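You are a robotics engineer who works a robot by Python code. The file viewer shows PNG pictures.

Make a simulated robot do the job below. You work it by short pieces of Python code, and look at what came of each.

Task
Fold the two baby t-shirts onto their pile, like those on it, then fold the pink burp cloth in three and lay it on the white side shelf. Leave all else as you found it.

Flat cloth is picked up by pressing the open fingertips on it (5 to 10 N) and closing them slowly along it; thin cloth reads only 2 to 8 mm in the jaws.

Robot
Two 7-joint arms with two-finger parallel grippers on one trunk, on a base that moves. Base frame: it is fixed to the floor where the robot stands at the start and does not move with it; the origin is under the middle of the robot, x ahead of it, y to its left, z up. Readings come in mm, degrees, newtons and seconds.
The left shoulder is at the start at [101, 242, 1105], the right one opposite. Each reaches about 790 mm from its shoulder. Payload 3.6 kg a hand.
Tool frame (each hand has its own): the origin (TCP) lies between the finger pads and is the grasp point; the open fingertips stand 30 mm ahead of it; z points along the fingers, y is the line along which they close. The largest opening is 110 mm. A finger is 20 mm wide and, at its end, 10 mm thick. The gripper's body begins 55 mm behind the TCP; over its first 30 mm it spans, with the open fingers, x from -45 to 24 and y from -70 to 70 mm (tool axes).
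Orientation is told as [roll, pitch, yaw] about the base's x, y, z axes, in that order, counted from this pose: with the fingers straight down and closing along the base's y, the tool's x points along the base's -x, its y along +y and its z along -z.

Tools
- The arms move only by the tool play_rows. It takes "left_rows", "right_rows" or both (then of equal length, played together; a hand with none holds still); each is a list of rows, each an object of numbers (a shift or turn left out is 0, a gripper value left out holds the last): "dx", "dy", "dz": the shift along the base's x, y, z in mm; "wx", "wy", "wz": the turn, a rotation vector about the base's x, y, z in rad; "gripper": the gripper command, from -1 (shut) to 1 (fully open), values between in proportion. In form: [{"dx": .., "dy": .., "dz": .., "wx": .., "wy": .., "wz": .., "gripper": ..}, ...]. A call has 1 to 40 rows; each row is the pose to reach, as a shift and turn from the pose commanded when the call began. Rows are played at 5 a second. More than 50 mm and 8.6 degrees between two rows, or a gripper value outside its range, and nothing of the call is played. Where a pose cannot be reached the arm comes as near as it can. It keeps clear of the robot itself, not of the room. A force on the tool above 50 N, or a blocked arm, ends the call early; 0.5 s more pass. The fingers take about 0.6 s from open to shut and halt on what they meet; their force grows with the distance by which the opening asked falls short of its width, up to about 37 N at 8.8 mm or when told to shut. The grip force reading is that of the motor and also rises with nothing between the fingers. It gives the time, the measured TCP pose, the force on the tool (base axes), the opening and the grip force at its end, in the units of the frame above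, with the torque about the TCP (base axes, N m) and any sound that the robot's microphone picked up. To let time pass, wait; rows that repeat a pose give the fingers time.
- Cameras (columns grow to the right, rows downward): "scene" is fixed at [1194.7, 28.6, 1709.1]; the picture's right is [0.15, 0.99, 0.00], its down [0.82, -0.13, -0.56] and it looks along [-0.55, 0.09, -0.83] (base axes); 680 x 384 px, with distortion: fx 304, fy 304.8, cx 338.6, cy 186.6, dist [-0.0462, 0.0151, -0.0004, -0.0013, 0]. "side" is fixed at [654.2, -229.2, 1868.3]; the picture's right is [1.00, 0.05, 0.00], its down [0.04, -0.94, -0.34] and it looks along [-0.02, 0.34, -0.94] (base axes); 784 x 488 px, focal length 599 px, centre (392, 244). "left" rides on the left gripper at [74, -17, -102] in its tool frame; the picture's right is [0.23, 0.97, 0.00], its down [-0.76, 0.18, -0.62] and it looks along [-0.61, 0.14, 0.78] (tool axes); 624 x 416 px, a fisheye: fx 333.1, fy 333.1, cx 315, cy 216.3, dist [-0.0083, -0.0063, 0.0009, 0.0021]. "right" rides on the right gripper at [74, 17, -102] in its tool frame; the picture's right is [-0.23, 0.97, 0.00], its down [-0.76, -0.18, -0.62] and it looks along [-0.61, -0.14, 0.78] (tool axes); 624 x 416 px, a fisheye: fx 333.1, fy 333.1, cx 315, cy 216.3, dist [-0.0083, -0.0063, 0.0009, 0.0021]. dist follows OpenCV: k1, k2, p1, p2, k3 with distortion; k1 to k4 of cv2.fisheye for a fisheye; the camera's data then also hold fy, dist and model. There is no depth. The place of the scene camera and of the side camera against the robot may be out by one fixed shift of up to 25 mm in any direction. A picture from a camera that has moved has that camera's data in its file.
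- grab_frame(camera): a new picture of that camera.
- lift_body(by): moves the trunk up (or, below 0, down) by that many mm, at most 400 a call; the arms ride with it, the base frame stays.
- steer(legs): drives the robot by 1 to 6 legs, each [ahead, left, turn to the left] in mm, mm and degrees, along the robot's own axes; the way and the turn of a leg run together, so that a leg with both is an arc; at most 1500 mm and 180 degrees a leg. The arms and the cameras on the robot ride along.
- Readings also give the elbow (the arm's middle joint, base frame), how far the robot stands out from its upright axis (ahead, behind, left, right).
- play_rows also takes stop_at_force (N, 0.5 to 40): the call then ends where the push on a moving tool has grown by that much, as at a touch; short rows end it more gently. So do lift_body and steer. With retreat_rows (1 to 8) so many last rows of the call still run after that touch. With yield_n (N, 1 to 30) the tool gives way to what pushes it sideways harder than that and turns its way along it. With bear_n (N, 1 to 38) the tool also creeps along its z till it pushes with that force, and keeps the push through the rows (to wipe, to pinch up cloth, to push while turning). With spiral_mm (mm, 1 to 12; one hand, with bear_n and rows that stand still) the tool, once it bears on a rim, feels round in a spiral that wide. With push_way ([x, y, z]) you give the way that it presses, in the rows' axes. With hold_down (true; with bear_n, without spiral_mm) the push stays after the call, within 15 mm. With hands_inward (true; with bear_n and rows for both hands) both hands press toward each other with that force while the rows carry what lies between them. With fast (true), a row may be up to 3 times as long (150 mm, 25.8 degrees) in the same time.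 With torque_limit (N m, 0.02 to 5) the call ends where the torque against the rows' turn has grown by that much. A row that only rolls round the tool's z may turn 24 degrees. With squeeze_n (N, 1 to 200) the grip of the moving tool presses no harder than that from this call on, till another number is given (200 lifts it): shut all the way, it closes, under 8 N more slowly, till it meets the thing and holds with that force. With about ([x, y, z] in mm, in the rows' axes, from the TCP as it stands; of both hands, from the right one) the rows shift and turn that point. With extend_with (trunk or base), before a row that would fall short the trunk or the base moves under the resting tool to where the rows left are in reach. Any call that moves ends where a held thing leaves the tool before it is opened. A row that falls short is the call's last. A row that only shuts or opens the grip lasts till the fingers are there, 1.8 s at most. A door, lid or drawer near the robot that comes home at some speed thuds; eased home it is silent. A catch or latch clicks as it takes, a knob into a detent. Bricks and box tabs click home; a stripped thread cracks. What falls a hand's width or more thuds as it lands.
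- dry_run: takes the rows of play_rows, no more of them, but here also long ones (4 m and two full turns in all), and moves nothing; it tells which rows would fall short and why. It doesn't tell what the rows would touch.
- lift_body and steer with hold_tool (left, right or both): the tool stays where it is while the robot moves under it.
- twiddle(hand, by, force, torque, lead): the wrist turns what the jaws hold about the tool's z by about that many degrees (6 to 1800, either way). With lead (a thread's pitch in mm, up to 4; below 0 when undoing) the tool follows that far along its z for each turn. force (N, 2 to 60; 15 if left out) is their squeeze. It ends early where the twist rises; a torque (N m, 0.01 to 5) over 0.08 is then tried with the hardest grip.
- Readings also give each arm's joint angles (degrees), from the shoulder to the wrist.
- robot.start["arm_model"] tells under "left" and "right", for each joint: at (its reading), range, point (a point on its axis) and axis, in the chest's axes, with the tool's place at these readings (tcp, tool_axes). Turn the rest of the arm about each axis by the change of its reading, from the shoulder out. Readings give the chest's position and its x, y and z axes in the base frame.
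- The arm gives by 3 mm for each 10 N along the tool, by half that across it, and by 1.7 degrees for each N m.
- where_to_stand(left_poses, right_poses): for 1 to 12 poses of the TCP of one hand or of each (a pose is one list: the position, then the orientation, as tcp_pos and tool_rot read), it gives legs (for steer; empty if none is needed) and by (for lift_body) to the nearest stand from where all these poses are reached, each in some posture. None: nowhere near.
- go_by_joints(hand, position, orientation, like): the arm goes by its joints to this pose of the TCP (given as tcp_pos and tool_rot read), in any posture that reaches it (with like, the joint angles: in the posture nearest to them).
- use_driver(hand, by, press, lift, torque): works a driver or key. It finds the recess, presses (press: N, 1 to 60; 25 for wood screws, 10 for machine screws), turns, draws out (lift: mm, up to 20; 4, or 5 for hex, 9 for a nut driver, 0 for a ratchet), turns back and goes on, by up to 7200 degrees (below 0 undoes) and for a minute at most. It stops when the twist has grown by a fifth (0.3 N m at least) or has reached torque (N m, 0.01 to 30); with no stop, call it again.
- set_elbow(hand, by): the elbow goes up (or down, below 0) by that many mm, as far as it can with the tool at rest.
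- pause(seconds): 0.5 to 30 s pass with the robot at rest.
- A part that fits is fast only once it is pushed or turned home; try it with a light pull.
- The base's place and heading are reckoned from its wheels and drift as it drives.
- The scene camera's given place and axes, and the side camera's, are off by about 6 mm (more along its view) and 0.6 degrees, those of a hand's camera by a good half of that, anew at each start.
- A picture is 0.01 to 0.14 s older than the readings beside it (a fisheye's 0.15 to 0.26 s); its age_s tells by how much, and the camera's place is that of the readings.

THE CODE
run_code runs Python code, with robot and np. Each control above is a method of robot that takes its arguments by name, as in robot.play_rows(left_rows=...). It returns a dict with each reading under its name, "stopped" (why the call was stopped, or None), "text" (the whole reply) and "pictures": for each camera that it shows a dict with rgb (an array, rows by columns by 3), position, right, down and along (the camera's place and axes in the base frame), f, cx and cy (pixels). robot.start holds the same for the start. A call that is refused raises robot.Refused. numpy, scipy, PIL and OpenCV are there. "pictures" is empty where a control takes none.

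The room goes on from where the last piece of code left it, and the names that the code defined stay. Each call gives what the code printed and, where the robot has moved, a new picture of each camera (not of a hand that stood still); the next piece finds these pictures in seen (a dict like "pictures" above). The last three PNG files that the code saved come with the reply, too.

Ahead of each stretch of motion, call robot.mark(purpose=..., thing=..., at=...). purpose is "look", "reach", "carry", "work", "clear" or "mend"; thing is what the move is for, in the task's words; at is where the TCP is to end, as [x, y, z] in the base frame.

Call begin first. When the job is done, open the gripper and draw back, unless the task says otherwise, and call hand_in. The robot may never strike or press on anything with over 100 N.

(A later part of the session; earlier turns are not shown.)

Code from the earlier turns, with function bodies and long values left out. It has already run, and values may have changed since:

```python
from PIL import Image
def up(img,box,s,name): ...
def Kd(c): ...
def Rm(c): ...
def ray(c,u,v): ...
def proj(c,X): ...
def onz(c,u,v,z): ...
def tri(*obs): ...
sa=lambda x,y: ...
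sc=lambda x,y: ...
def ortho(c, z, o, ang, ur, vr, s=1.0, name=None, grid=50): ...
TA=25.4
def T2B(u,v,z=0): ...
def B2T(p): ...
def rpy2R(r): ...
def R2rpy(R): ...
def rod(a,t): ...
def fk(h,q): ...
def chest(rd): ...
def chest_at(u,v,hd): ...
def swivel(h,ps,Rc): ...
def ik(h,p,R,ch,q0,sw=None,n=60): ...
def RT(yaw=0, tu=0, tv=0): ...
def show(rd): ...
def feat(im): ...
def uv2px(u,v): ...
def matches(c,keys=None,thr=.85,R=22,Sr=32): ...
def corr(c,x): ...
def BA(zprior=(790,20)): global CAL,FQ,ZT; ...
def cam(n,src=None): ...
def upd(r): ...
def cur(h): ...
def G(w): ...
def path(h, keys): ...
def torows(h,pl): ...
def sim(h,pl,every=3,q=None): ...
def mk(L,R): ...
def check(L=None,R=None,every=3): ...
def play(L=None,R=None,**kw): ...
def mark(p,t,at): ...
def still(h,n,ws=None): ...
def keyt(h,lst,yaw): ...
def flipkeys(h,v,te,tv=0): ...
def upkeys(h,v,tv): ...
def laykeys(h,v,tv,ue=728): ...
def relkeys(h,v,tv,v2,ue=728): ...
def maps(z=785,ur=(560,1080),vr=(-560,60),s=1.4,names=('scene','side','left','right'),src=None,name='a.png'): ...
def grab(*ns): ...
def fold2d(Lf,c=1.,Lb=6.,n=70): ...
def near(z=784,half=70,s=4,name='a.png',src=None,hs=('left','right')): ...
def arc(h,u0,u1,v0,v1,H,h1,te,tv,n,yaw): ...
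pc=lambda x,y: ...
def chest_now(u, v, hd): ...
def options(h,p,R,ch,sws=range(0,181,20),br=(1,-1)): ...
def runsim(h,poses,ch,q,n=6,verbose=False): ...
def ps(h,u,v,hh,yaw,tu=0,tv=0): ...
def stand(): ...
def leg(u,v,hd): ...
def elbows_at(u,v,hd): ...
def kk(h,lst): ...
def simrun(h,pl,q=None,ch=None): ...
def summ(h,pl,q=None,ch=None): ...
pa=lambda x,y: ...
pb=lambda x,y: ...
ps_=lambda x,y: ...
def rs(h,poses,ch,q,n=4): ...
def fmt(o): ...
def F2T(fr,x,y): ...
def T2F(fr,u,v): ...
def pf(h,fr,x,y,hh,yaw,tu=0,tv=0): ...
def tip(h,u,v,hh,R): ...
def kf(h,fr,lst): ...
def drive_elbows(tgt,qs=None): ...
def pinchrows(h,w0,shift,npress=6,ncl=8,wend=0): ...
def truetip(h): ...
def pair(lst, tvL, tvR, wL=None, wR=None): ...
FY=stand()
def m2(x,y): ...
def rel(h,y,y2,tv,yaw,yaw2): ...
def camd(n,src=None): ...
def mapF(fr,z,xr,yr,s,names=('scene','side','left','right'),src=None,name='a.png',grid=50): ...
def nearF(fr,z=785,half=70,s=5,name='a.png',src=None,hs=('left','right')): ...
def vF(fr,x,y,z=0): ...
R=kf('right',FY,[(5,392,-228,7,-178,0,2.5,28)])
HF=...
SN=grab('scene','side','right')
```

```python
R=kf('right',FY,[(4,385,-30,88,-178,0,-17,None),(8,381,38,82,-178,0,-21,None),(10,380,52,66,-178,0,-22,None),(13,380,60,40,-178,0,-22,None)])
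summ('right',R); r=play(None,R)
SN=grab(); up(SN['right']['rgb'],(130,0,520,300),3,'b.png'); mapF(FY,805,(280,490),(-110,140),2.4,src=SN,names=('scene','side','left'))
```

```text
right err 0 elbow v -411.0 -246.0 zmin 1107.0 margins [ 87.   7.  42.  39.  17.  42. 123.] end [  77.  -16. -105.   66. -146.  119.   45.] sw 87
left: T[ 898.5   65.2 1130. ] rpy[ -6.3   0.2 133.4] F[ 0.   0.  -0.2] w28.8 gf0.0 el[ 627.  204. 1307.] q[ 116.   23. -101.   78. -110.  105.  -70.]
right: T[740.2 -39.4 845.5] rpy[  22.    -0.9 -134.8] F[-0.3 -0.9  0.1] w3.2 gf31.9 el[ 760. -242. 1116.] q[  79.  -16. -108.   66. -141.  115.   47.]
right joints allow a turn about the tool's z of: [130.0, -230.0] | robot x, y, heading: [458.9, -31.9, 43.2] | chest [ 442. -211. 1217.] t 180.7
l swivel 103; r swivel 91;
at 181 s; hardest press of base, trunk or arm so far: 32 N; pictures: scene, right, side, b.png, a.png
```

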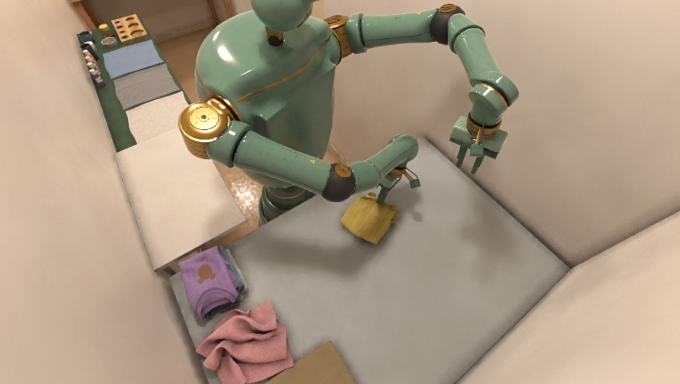

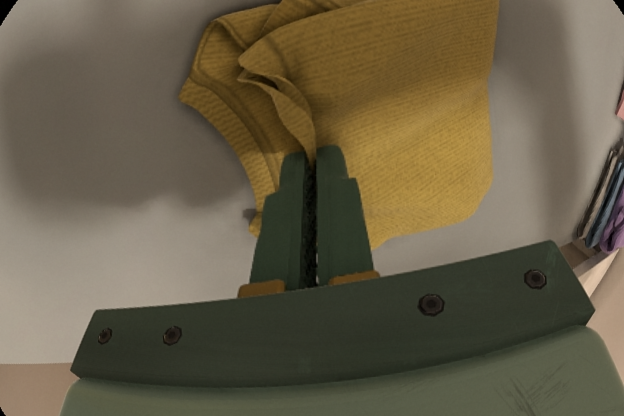

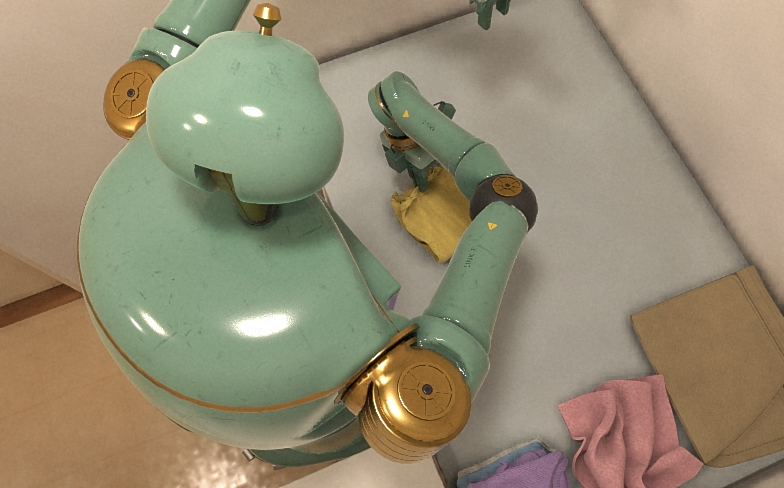

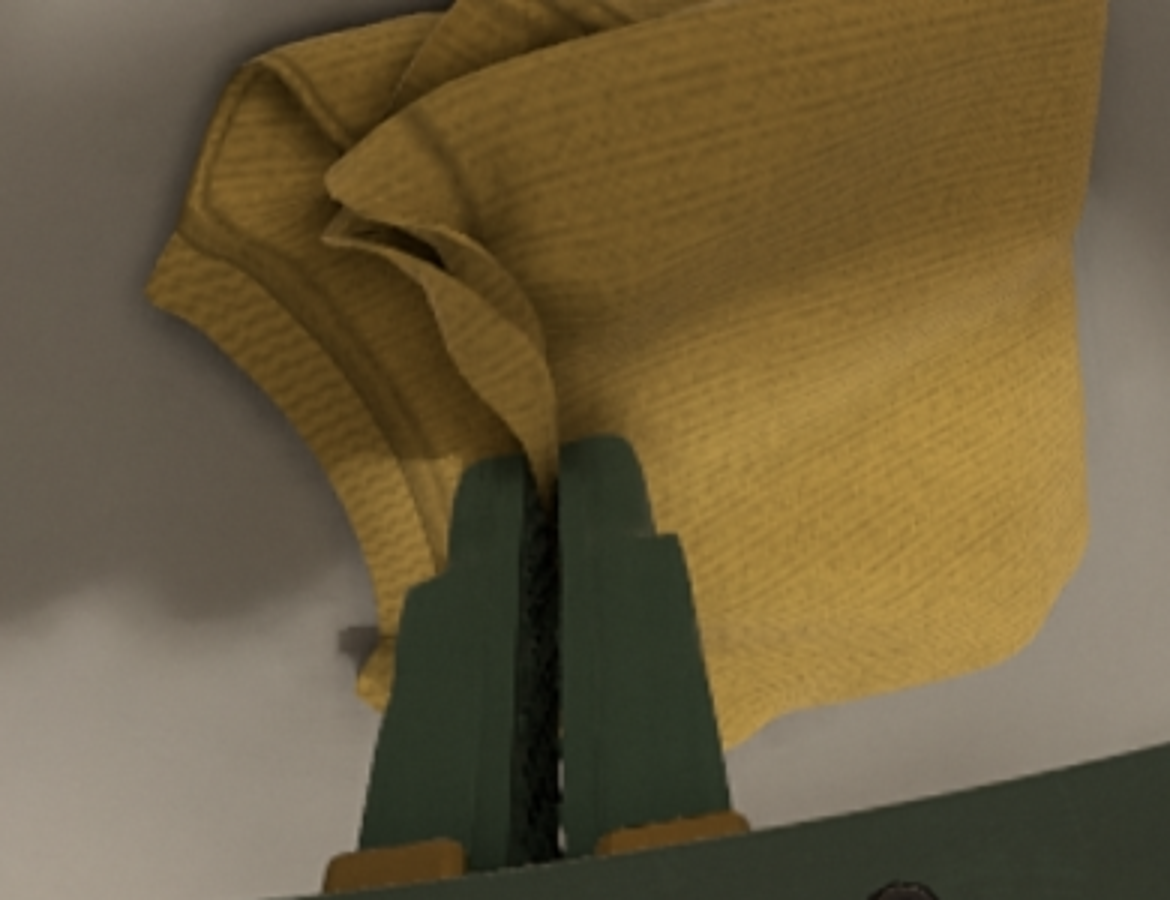

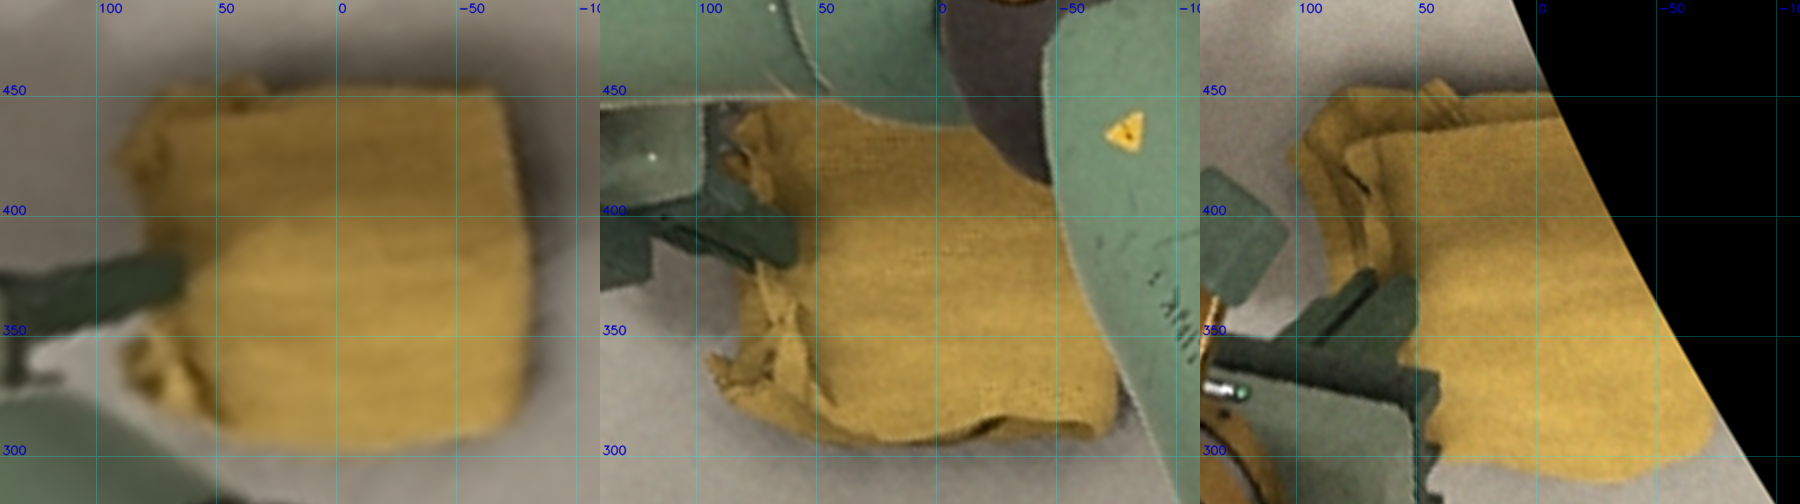

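```python
mark('clear','yellow baby t-shirt',(*m2(383,-50),900))
R=kf('right',FY,[(1,380,62,38,-178,0,-21,4),(2,378,67,36,-178,0,-19,16),(7,362,100,34,-178,0,-9,16),(9,362,106,55,-178,0,-5,18),(12,375,50,105,-178,0,2,36),(17,385,-60,110,-178,0,10,50)])
summ('right',R); t=robot.dry_run(**mk(None,R))['text']; print(t); assert t.startswith('every')
r=play(None,R)
SN=grab(); up(SN['right']['rgb'],(30,0,420,300),3,'b.png'); mapF(FY,805,(280,490),(-110,140),2.4,src=SN,names=('scene','side','left'))
```

```text
right err 0 elbow v -488.0 -245.0 zmin 1095.0 margins [ 91.   7.  40.  29.  20.  50. 115.] end [  75.   31.  -86.  115. -139.   97.   52.] sw 79
every row is in reach
left: T[ 898.5   65.1 1130. ] rpy[ -6.3   0.2 133.4] F[-0.2 -0.4 -0.4] w28.8 gf0.1 el[ 627.  204. 1307.] q[ 116.   23. -101.   78. -110.  105.  -70.]
right: T[ 786.4 -168.8  918.1] rpy[  -9.9    0.5 -134.9] F[-0.3  0.1 -0.2] w50.1 gf0.2 el[ 828. -487. 1118.] q[  77.   32.  -88.  116. -137.   95.   53.]
right joints allow a turn about the tool's z of: [140.0, -250.0] | robot x, y, heading: [458.9, -31.9, 43.2] | chest [ 442. -211. 1216.] t 184.6
l swivel 103; r swivel 81;
at 185 s; hardest press of base, trunk or arm so far: 32 N; pictures: scene, right, side, b.png, a.png
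```

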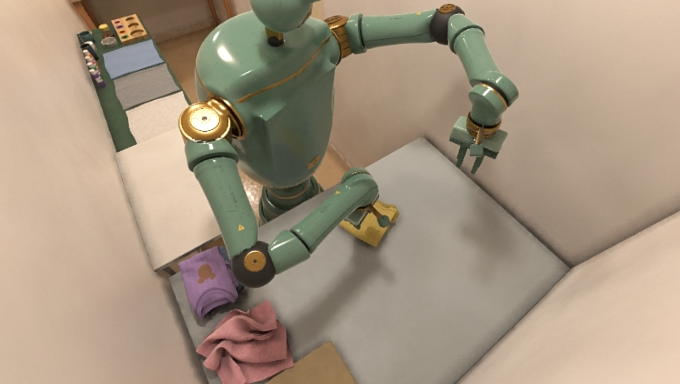

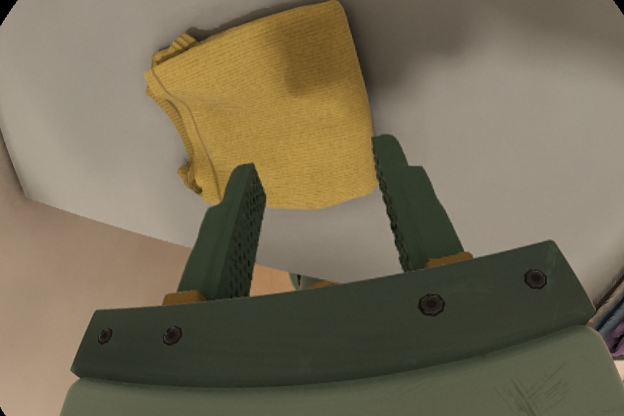

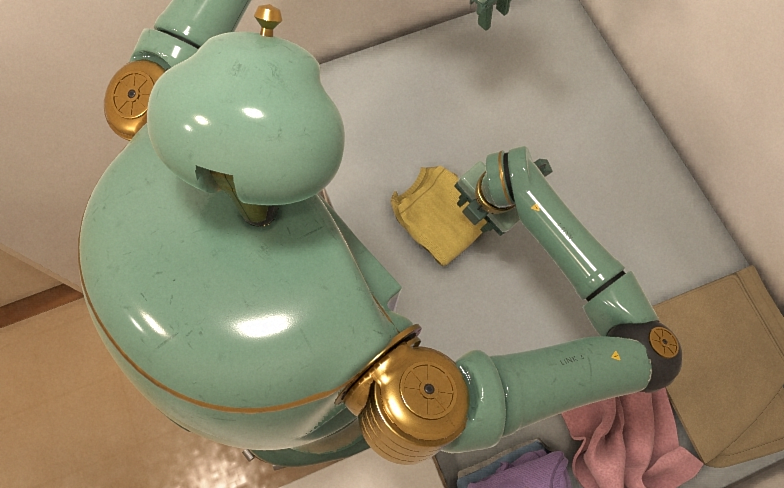

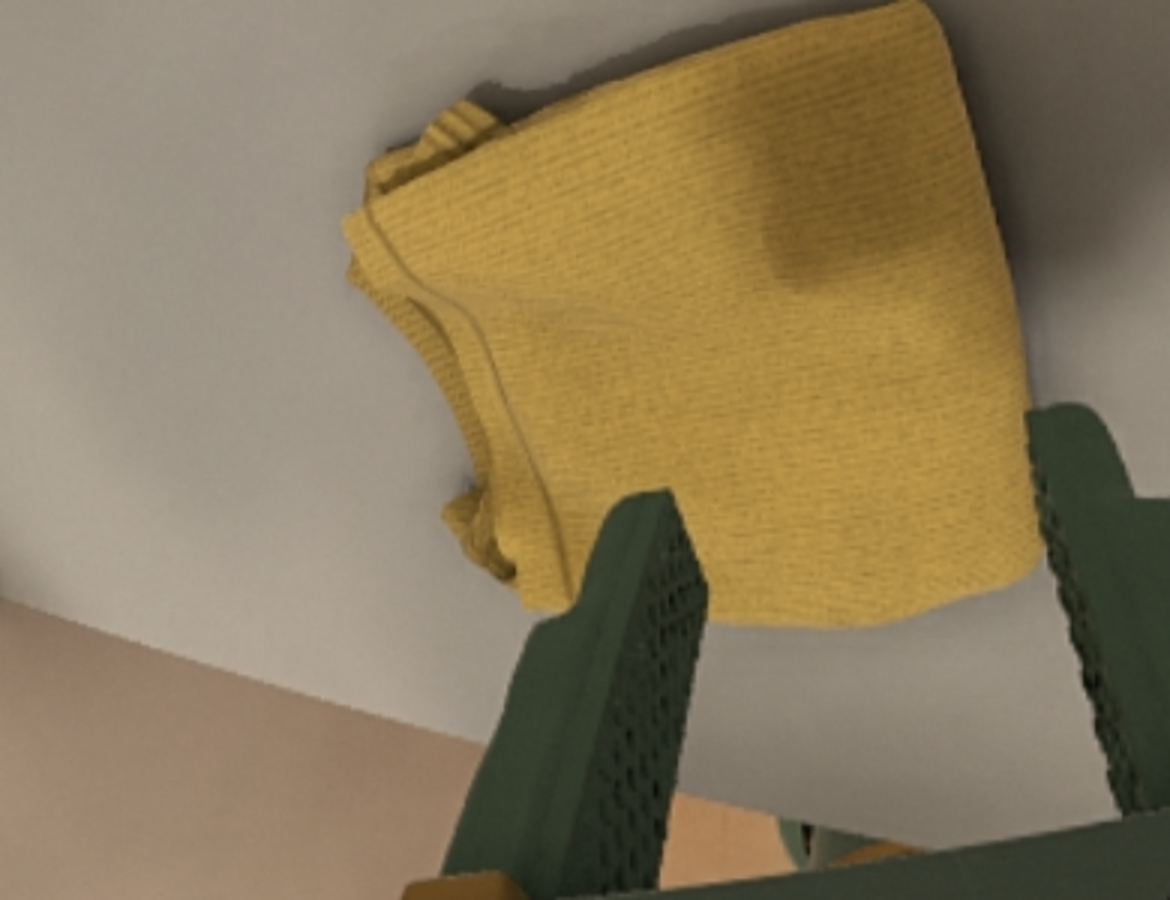

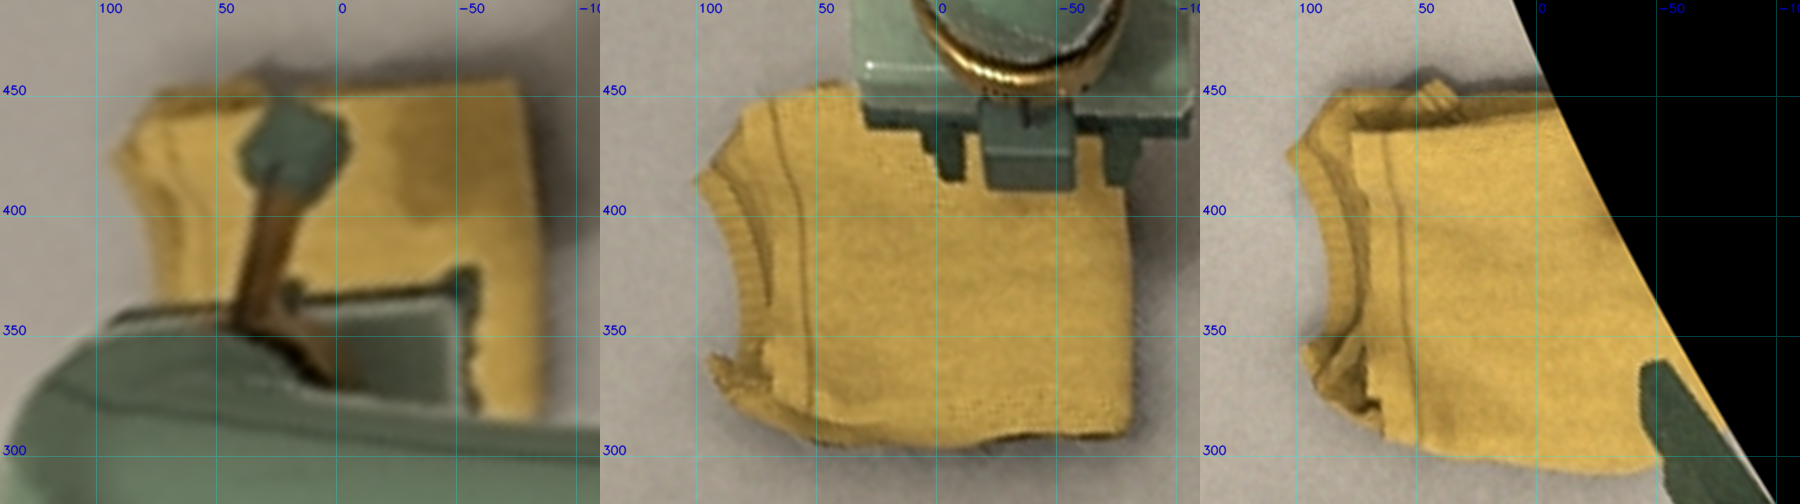

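```python
mark('reach','yellow baby t-shirt',(*m2(382,-62),815))
R=kf('right',FY,[(4,383,-68,35,-177,0,12,46),(6,383,-68,12,-177,0,12,46)]); summ('right',R); r=play(None,R)
r=play(None,pinchrows('right',46,vF(FY,0,15,-2),5,10),bear_n=5)
```

```text
right err 0 elbow v -500.0 -493.0 zmin 1066.0 margins [ 96.  55.  55.  29.  22.  72. 119.] end [  65.   32.  -92.  107. -142.   82.   51.] sw 80
left: T[ 898.5   65.  1130.1] rpy[ -6.3   0.2 133.4] F[-0.   0.1 -0.2] w28.8 gf0.1 el[ 627.  204. 1307.] q[ 116.   23. -101.   78. -110.  105.  -70.]
right: T[ 788.1 -176.7  820.7] rpy[ -11.8    0.2 -134. ] F[ 0.1 -0.3  0.2] w46.2 gf0.0 el[ 804. -497. 1066.] q[  65.   32.  -91.  107. -142.   83.   51.]
right joints allow a turn about the tool's z of: [140.0, -260.0] | robot x, y, heading: [458.9, -31.9, 43.2] | chest [ 442. -211. 1216.] t 186.1
l swivel 103; r swivel 79; 
left: T[ 898.4   64.9 1130.1] rpy[ -6.3   0.2 133.4] F[ 0.   0.1 -0.1] w28.8 gf0.0 el[ 627.  204. 1307.] q[ 116.   23. -101.   78. -110.  105.  -70.]
right: T[ 782.8 -161.4  809.8] rpy[ -12.1    0.4 -133.9] F[ 0.4 -2.   4.9] w6.9 gf10.3 el[ 802. -482. 1057.] q[  64.   29.  -92.  104. -143.   82.   51.]
right joints allow a turn about the tool's z of: [140.0, -260.0] | robot x, y, heading: [458.9, -31.9, 43.2] | chest [ 442. -212. 1216.] t 189.5
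l swivel 103; r swivel 78;
at 190 s; hardest press of base, trunk or arm so far: 32 N; pictures: scene, right, side
```

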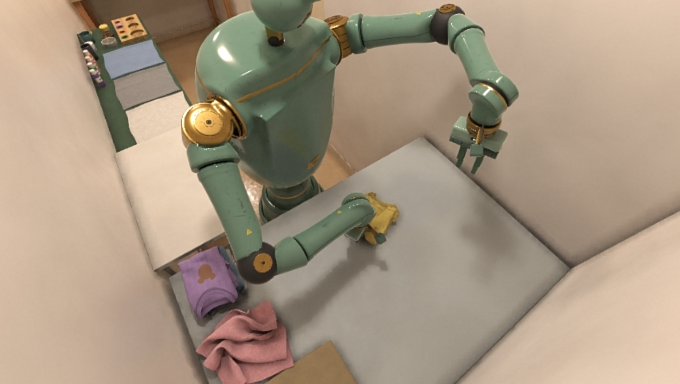

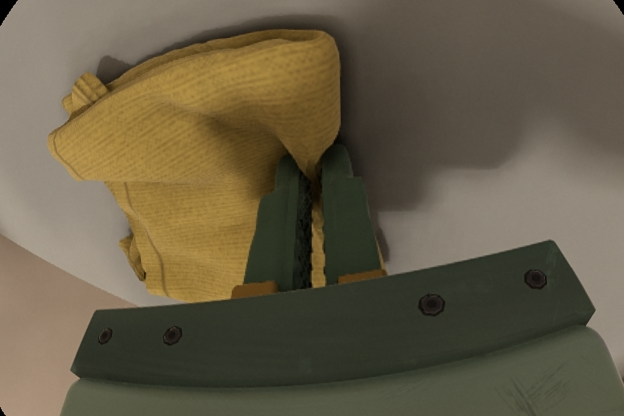

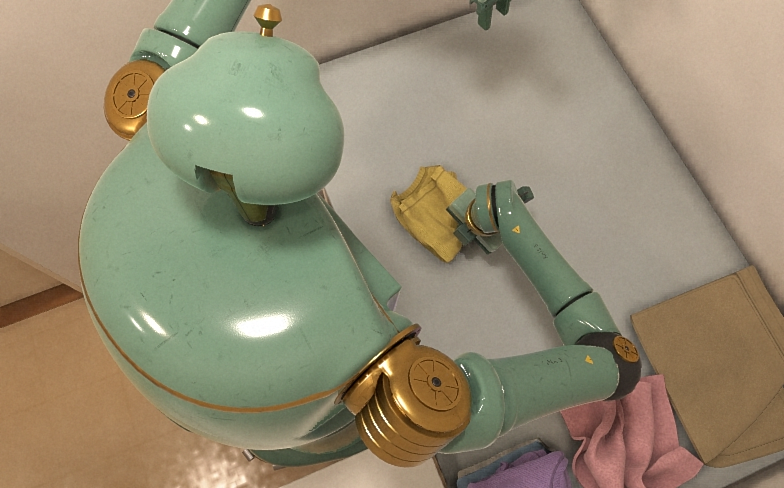

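```python
R=kf('right',FY,[(3,383,-48,45,-177,0,10,None),(8,386,0,145,-174,0,4,None),(12,400,-10,200,-152,2,0,None),(21,480,-200,235,-90,8,0,None)])
q=summ('right',R); B2=(208,-84,-7)
print(drive_elbows(B2,{'right':q}))
sq=[ps('right',765,-619,240,-90,12),ps('right',778,-619,226,-90,29),ps('right',754,-619,195,-90,35),ps('right',692,-619,156,-90,30),ps('right',642,-619,118,-90,21),ps('right',605,-619,85,-90,14),ps('right',570,-615,95,-90,7)]
o=rs('right',sq,chest_now(*B2),q); print(fmt(o),o[4],o[2][-1])
t=robot.dry_run(**mk(None,R))['text']; print(t); assert t.startswith('every') and o[2][:,1].min()>-655
mark('carry','yellow baby t-shirt',(600,-620,890))
r=play(None,R)
r=upd(robot.steer(legs=[leg(*B2)])); show(r); print(stand())
```

```text
right err 0 elbow v -559.0 -395.0 zmin 1064.0 margins [ 60.  39.  44.  32.  21.  56. 118.] end [ 110.   46. -103.  111. -119.   96.  -54.] sw 99
(211, -580)
err 0 el -642..-577 mg 39(J3) 104.85110479888421 [ 273.9 -642.  1199.6]
every row is in reach
left: T[ 898.5   65.6 1129.9] rpy[ -6.3   0.2 133.5] F[-0.1 -0.   0. ] w28.8 gf0.0 el[ 627.  204. 1307.] q[ 116.   23. -101.   78. -110.  105.  -70.]
right: T[ 913.3 -270.1 1042. ] rpy[  8.   -0.1 -46.7] F[-0.1 -0.2 -0.7] w6.0 gf6.3 el[ 819. -558. 1263.] q[ 110.   46. -104.  111. -119.   95.  -54.]
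right joints allow a turn about the tool's z of: [250.0, -120.0] | robot x, y, heading: [458.9, -31.8, 43.2] | chest [ 442. -211. 1216.] t 194.3
l swivel 103; r swivel 100; 
left: T[ 785.1  -33.1 1130.9] rpy[ -6.4   0.2 108.2] F[-0.7  0.2  0.2] w28.8 gf0.1 el[ 600.  206. 1307.] q[ 116.   23. -101.   78. -110.  105.  -70.]
right: T[ 655.  -342.7 1042.6] rpy[  8.2  -0.2 -72.1] F[-0.7 -0.5  0. ] w6.0 gf6.2 el[ 449. -563. 1263.] q[ 110.   45. -104.  111. -119.   95.  -53.]
robot x, y, heading: [228.5, 14.7, 17.7] | chest [ 254.  -88. 1216.] t 196.5
(np.float64(212.71746088029047), np.float64(-84.7326491775283), -7.699999999999999)
at 197 s; hardest press of base, trunk or arm so far: 32 N; pictures: scene, right, left, side
```

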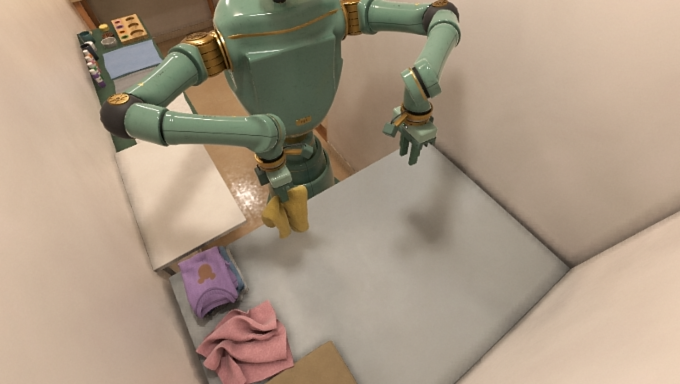

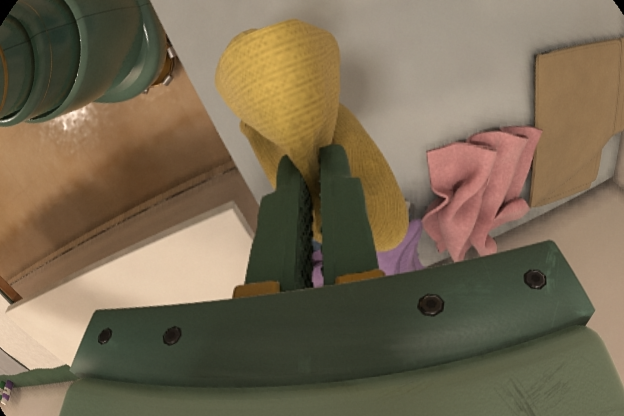

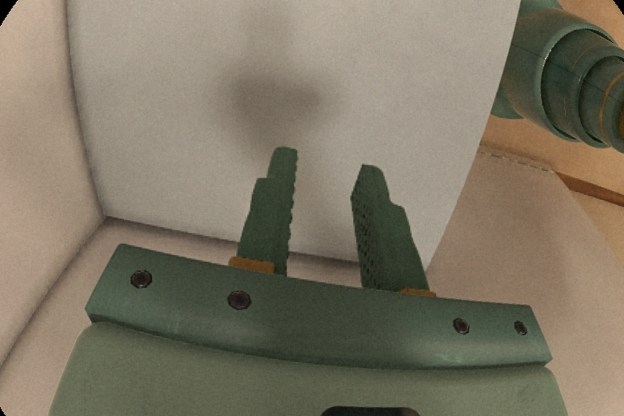

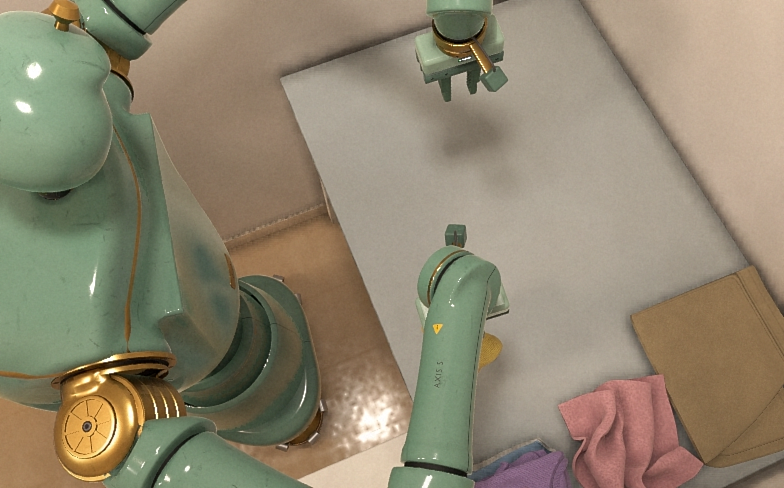

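```python
SN=dict(seen); up(SN['scene']['rgb'],(245,160,335,250),10,'a.png'); up(SN['right']['rgb'],(190,0,450,300),3.5,'b.png')
ims=[ortho(cam(n,SN),790,(0,0),TA,(740,1060),(-640,-380),2.2,None,50) for n in ('scene','side','right')]; Image.fromarray(np.hstack(ims)).save('c.png')
```

```text
at 197 s; hardest press of base, trunk or arm so far: 32 N; pictures: a.png, b.png, c.png
```

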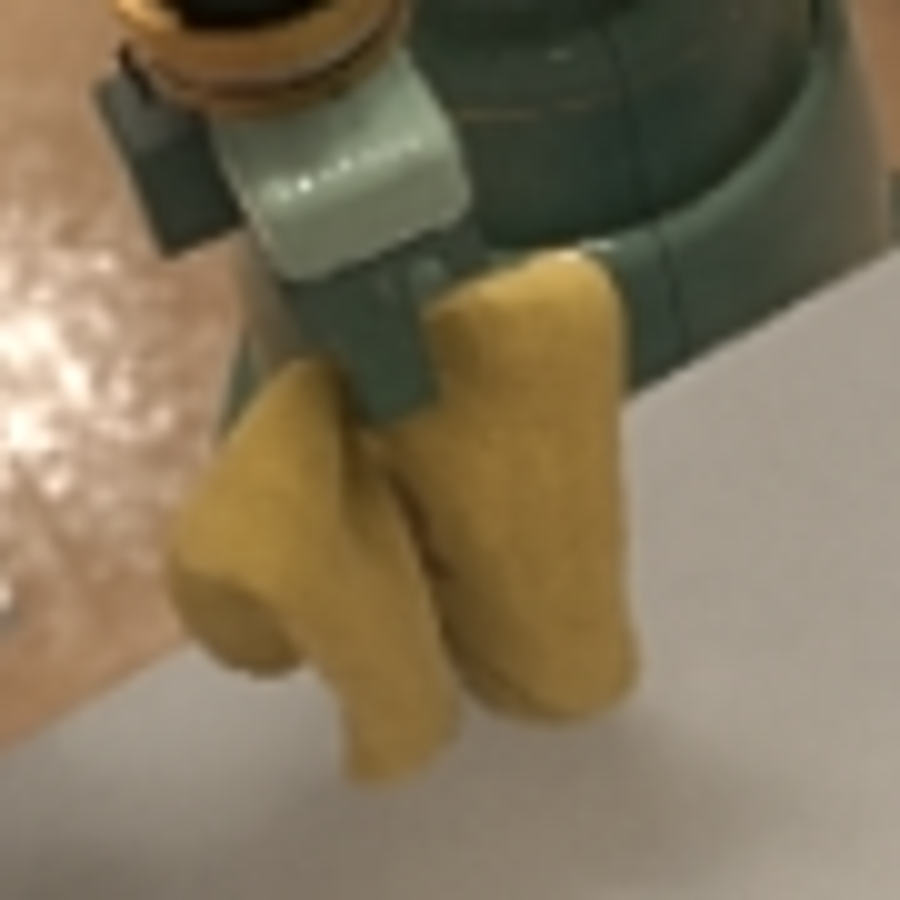

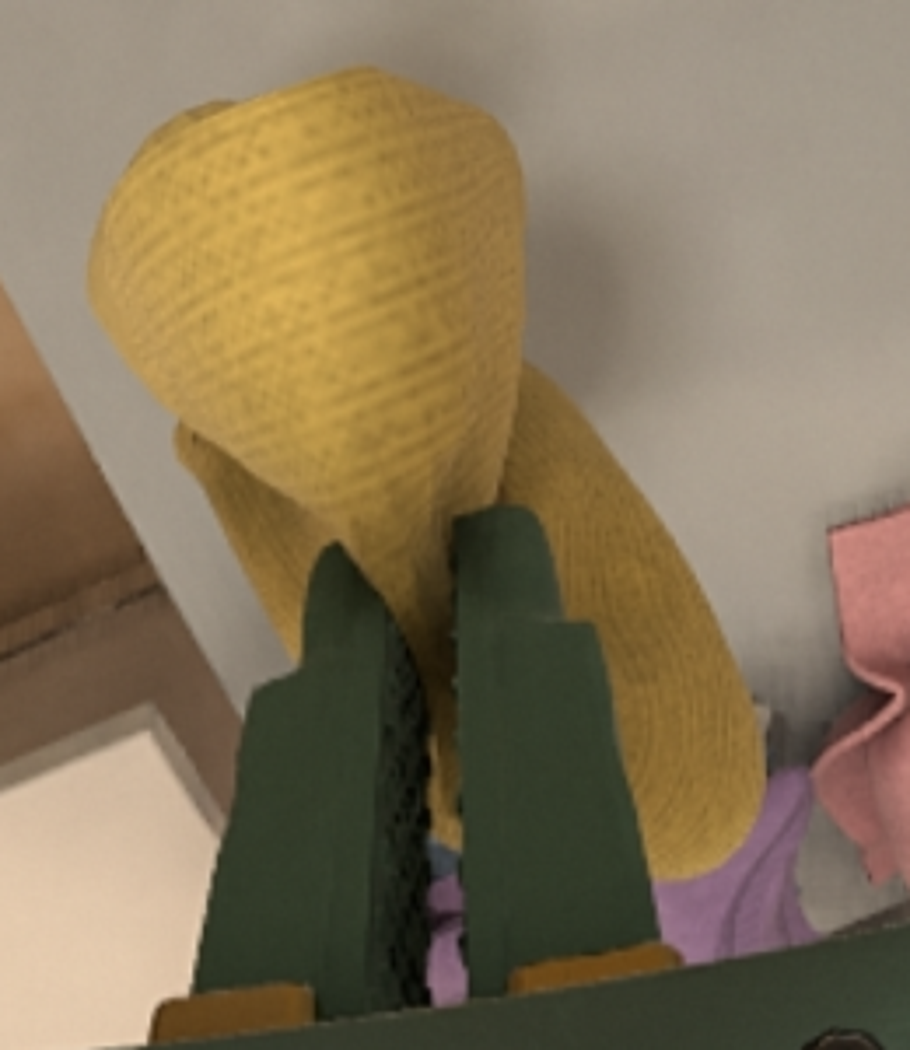

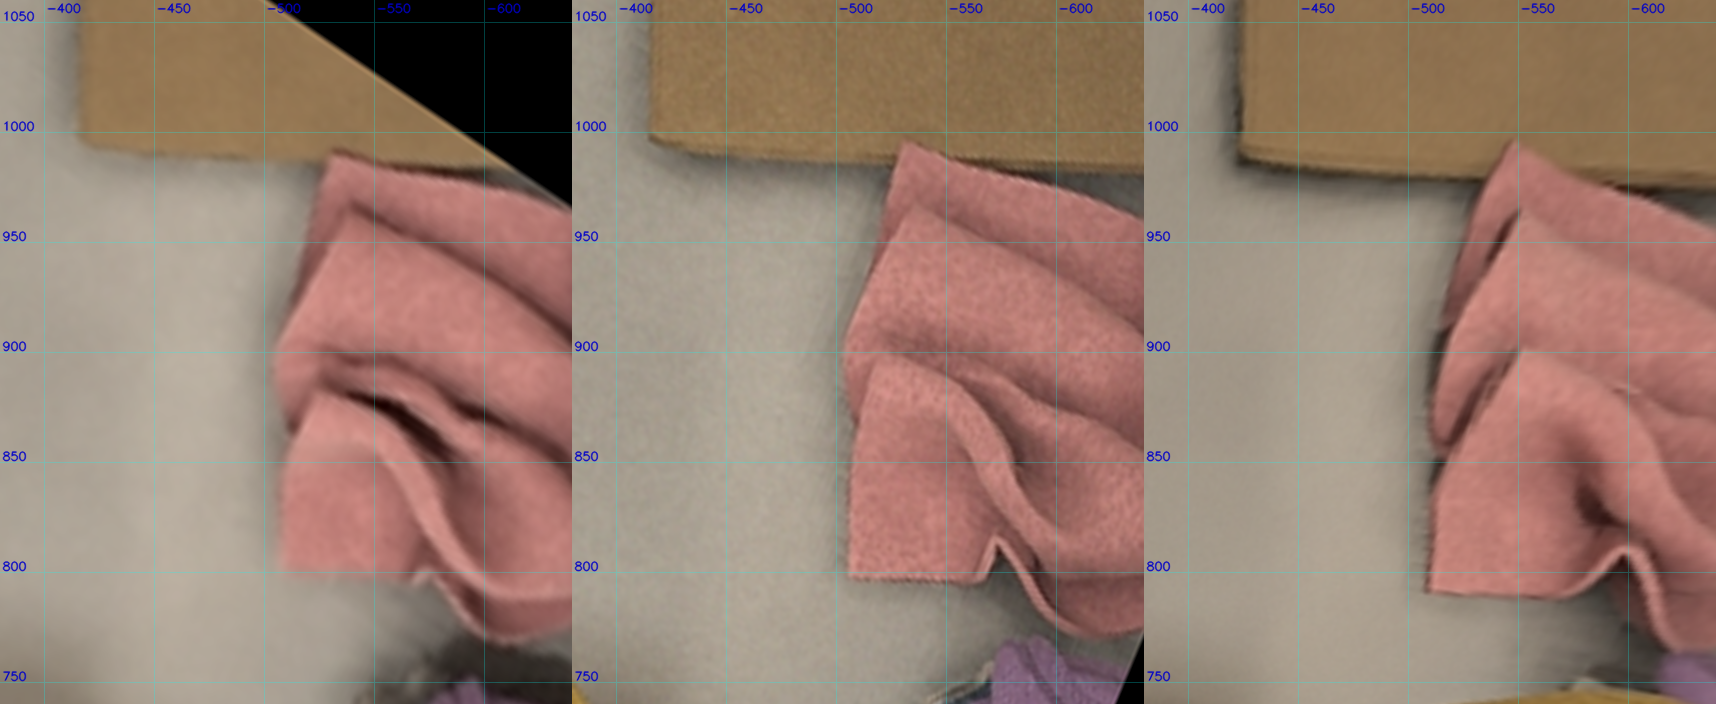

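```python
mark('carry','yellow baby t-shirt',(600,-624,890))
R=kk('right',[(6,715,-470,240,-94,14,0,None),(12,765,-595,238,-90,24,0,None),(15,772,-623,232,-90,28,0,None)])
summ('right',R); t=robot.dry_run(**mk(None,R))['text']; print(t); assert t.startswith('every')
r=play(None,R)
SN=grab('scene','side','right'); up(SN['scene']['rgb'],(140,210,290,350),7,'a.png'); up(SN['side']['rgb'],(510,400,660,488),8,'b.png')
ortho(cam('right',SN),812,(0,0),TA,(520,900),(-760,-480),2.5,'c.png',50);
```

```text
right err 0 elbow v -612.0 -571.0 zmin 1226.0 margins [59. 71. 42. 34. 45. 70. 68.] end [ 102.   62. -101.   73. -106.   67. -104.] sw 96
every row is in reach
left: T[ 786.7  -34.3 1130. ] rpy[ -6.3   0.2 108.2] F[-0.1  0.  -0.2] w28.8 gf0.1 el[ 600.  206. 1307.] q[ 116.   23. -101.   78. -110.  105.  -70.]
right: T[ 757.7 -623.8 1035.1] rpy[ 27.9   0.  -64.6] F[-0.3  0.1 -0.6] w5.8 gf6.1 el[ 379. -614. 1223.] q[ 102.   62.  -99.   74. -107.   68. -104.]
right joints allow a turn about the tool's z of: [280.0, -70.0] | robot x, y, heading: [228.5, 14.7, 17.7] | chest [ 256.  -90. 1216.] t 201.6
l swivel 103; r swivel 95;
at 203 s; hardest press of base, trunk or arm so far: 32 N; pictures: scene, right, side, a.png, b.png, c.png
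```

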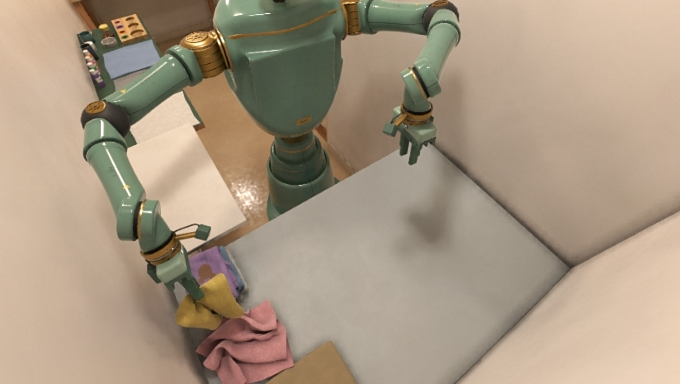

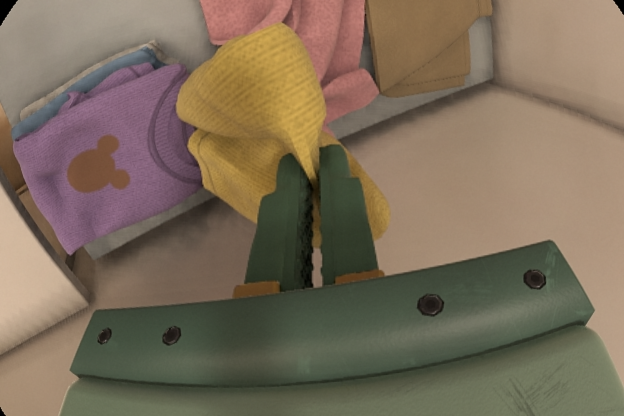

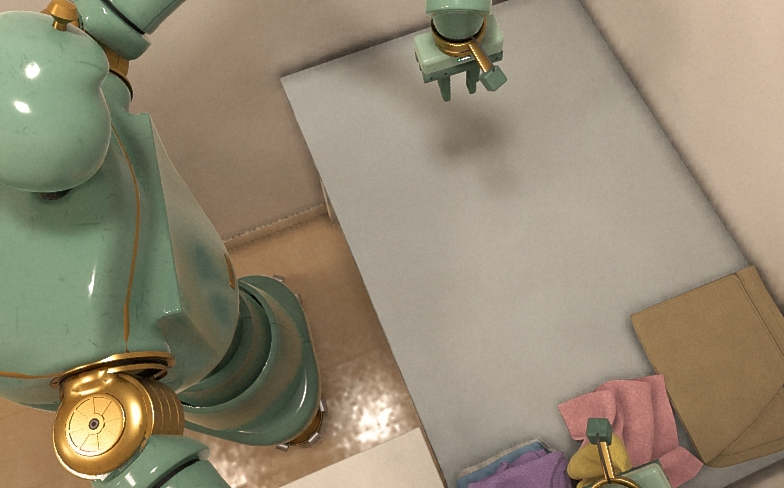

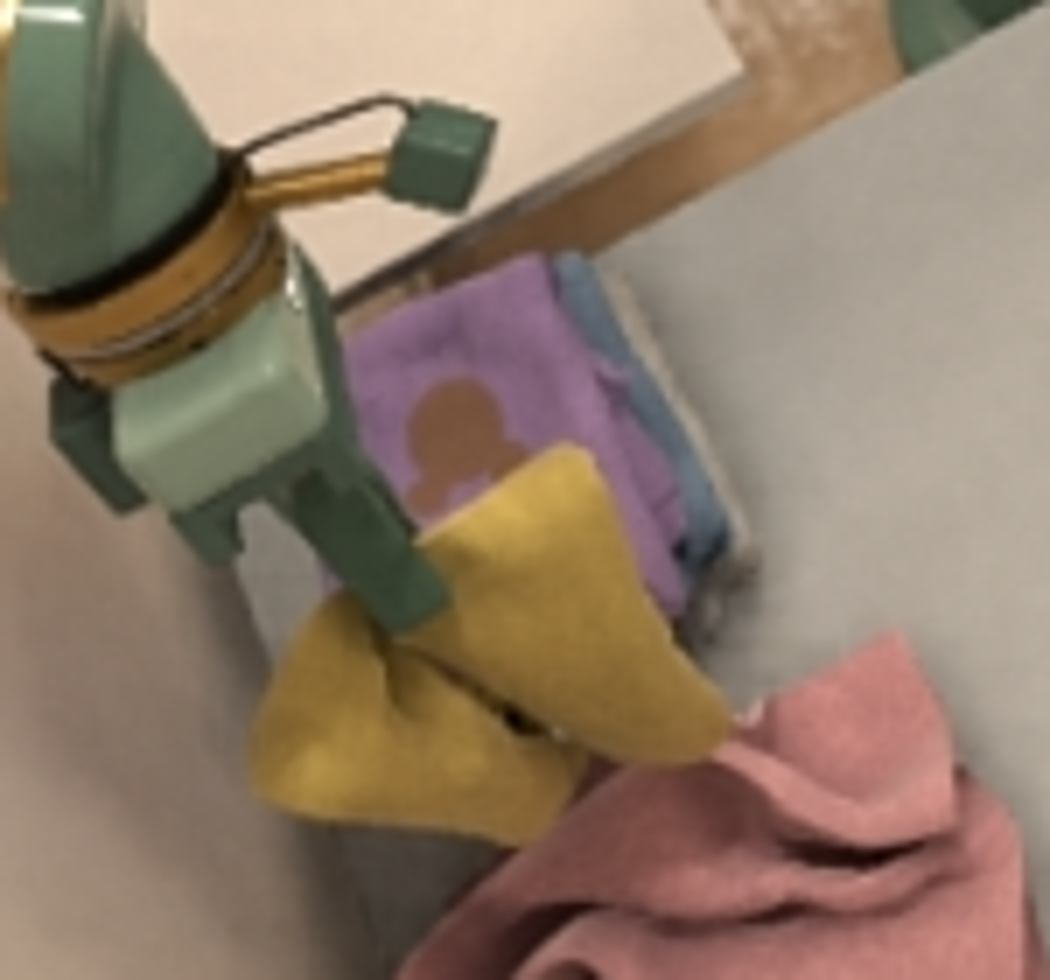

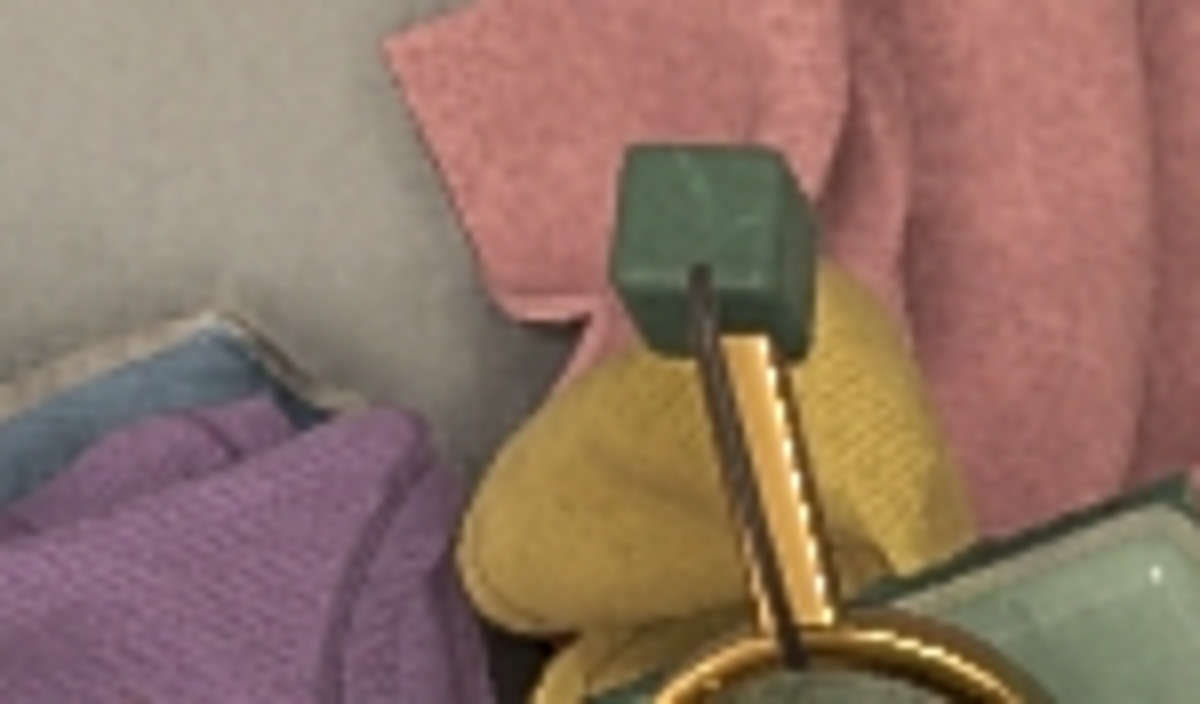

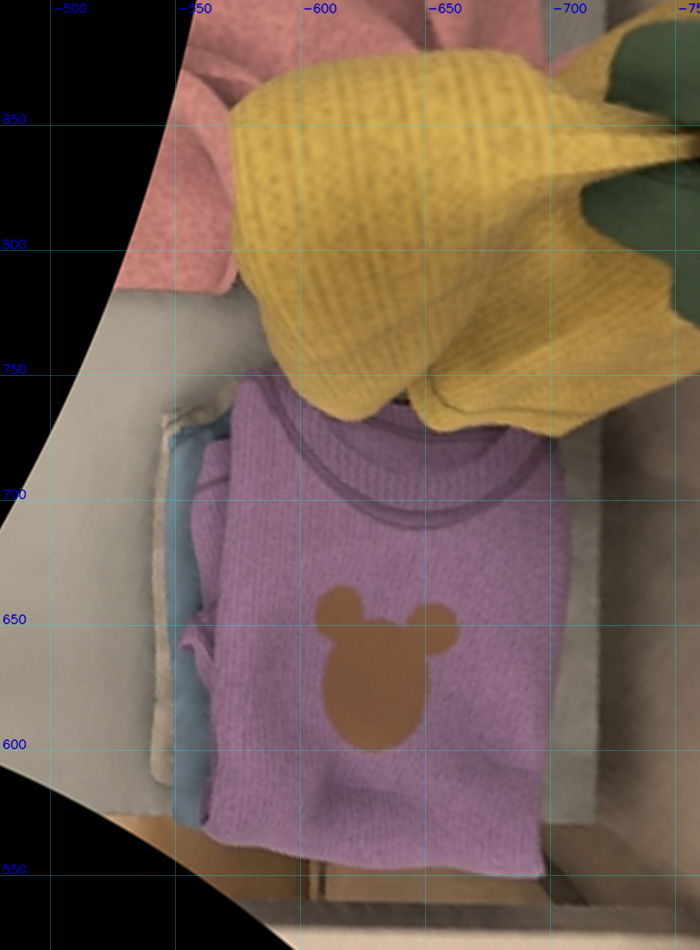

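```python
print(stand())
print(truetip('right'), truetip('left'))
```

```text
(np.float64(212.71746088029047), np.float64(-84.7326491775283), -7.699999999999999)
[ 773.5 -623.8 1009.5] [ 789.   -34.7 1100.1]
at 203 s; hardest press of base, trunk or arm so far: 32 N; pictures: none, as the robot has not moved
```

```python
G=grab()
up(G['side']['rgb'],(300,150,784,488),2.2,'a.png')
up(G['right']['rgb'],(0,0,624,416),1.8,'b.png')
up(G['scene']['rgb'],(100,0,500,330),2.6,'c.png')
```

```text
at 203 s; hardest press of base, trunk or arm so far: 32 N; pictures: a.png, b.png, c.png
```

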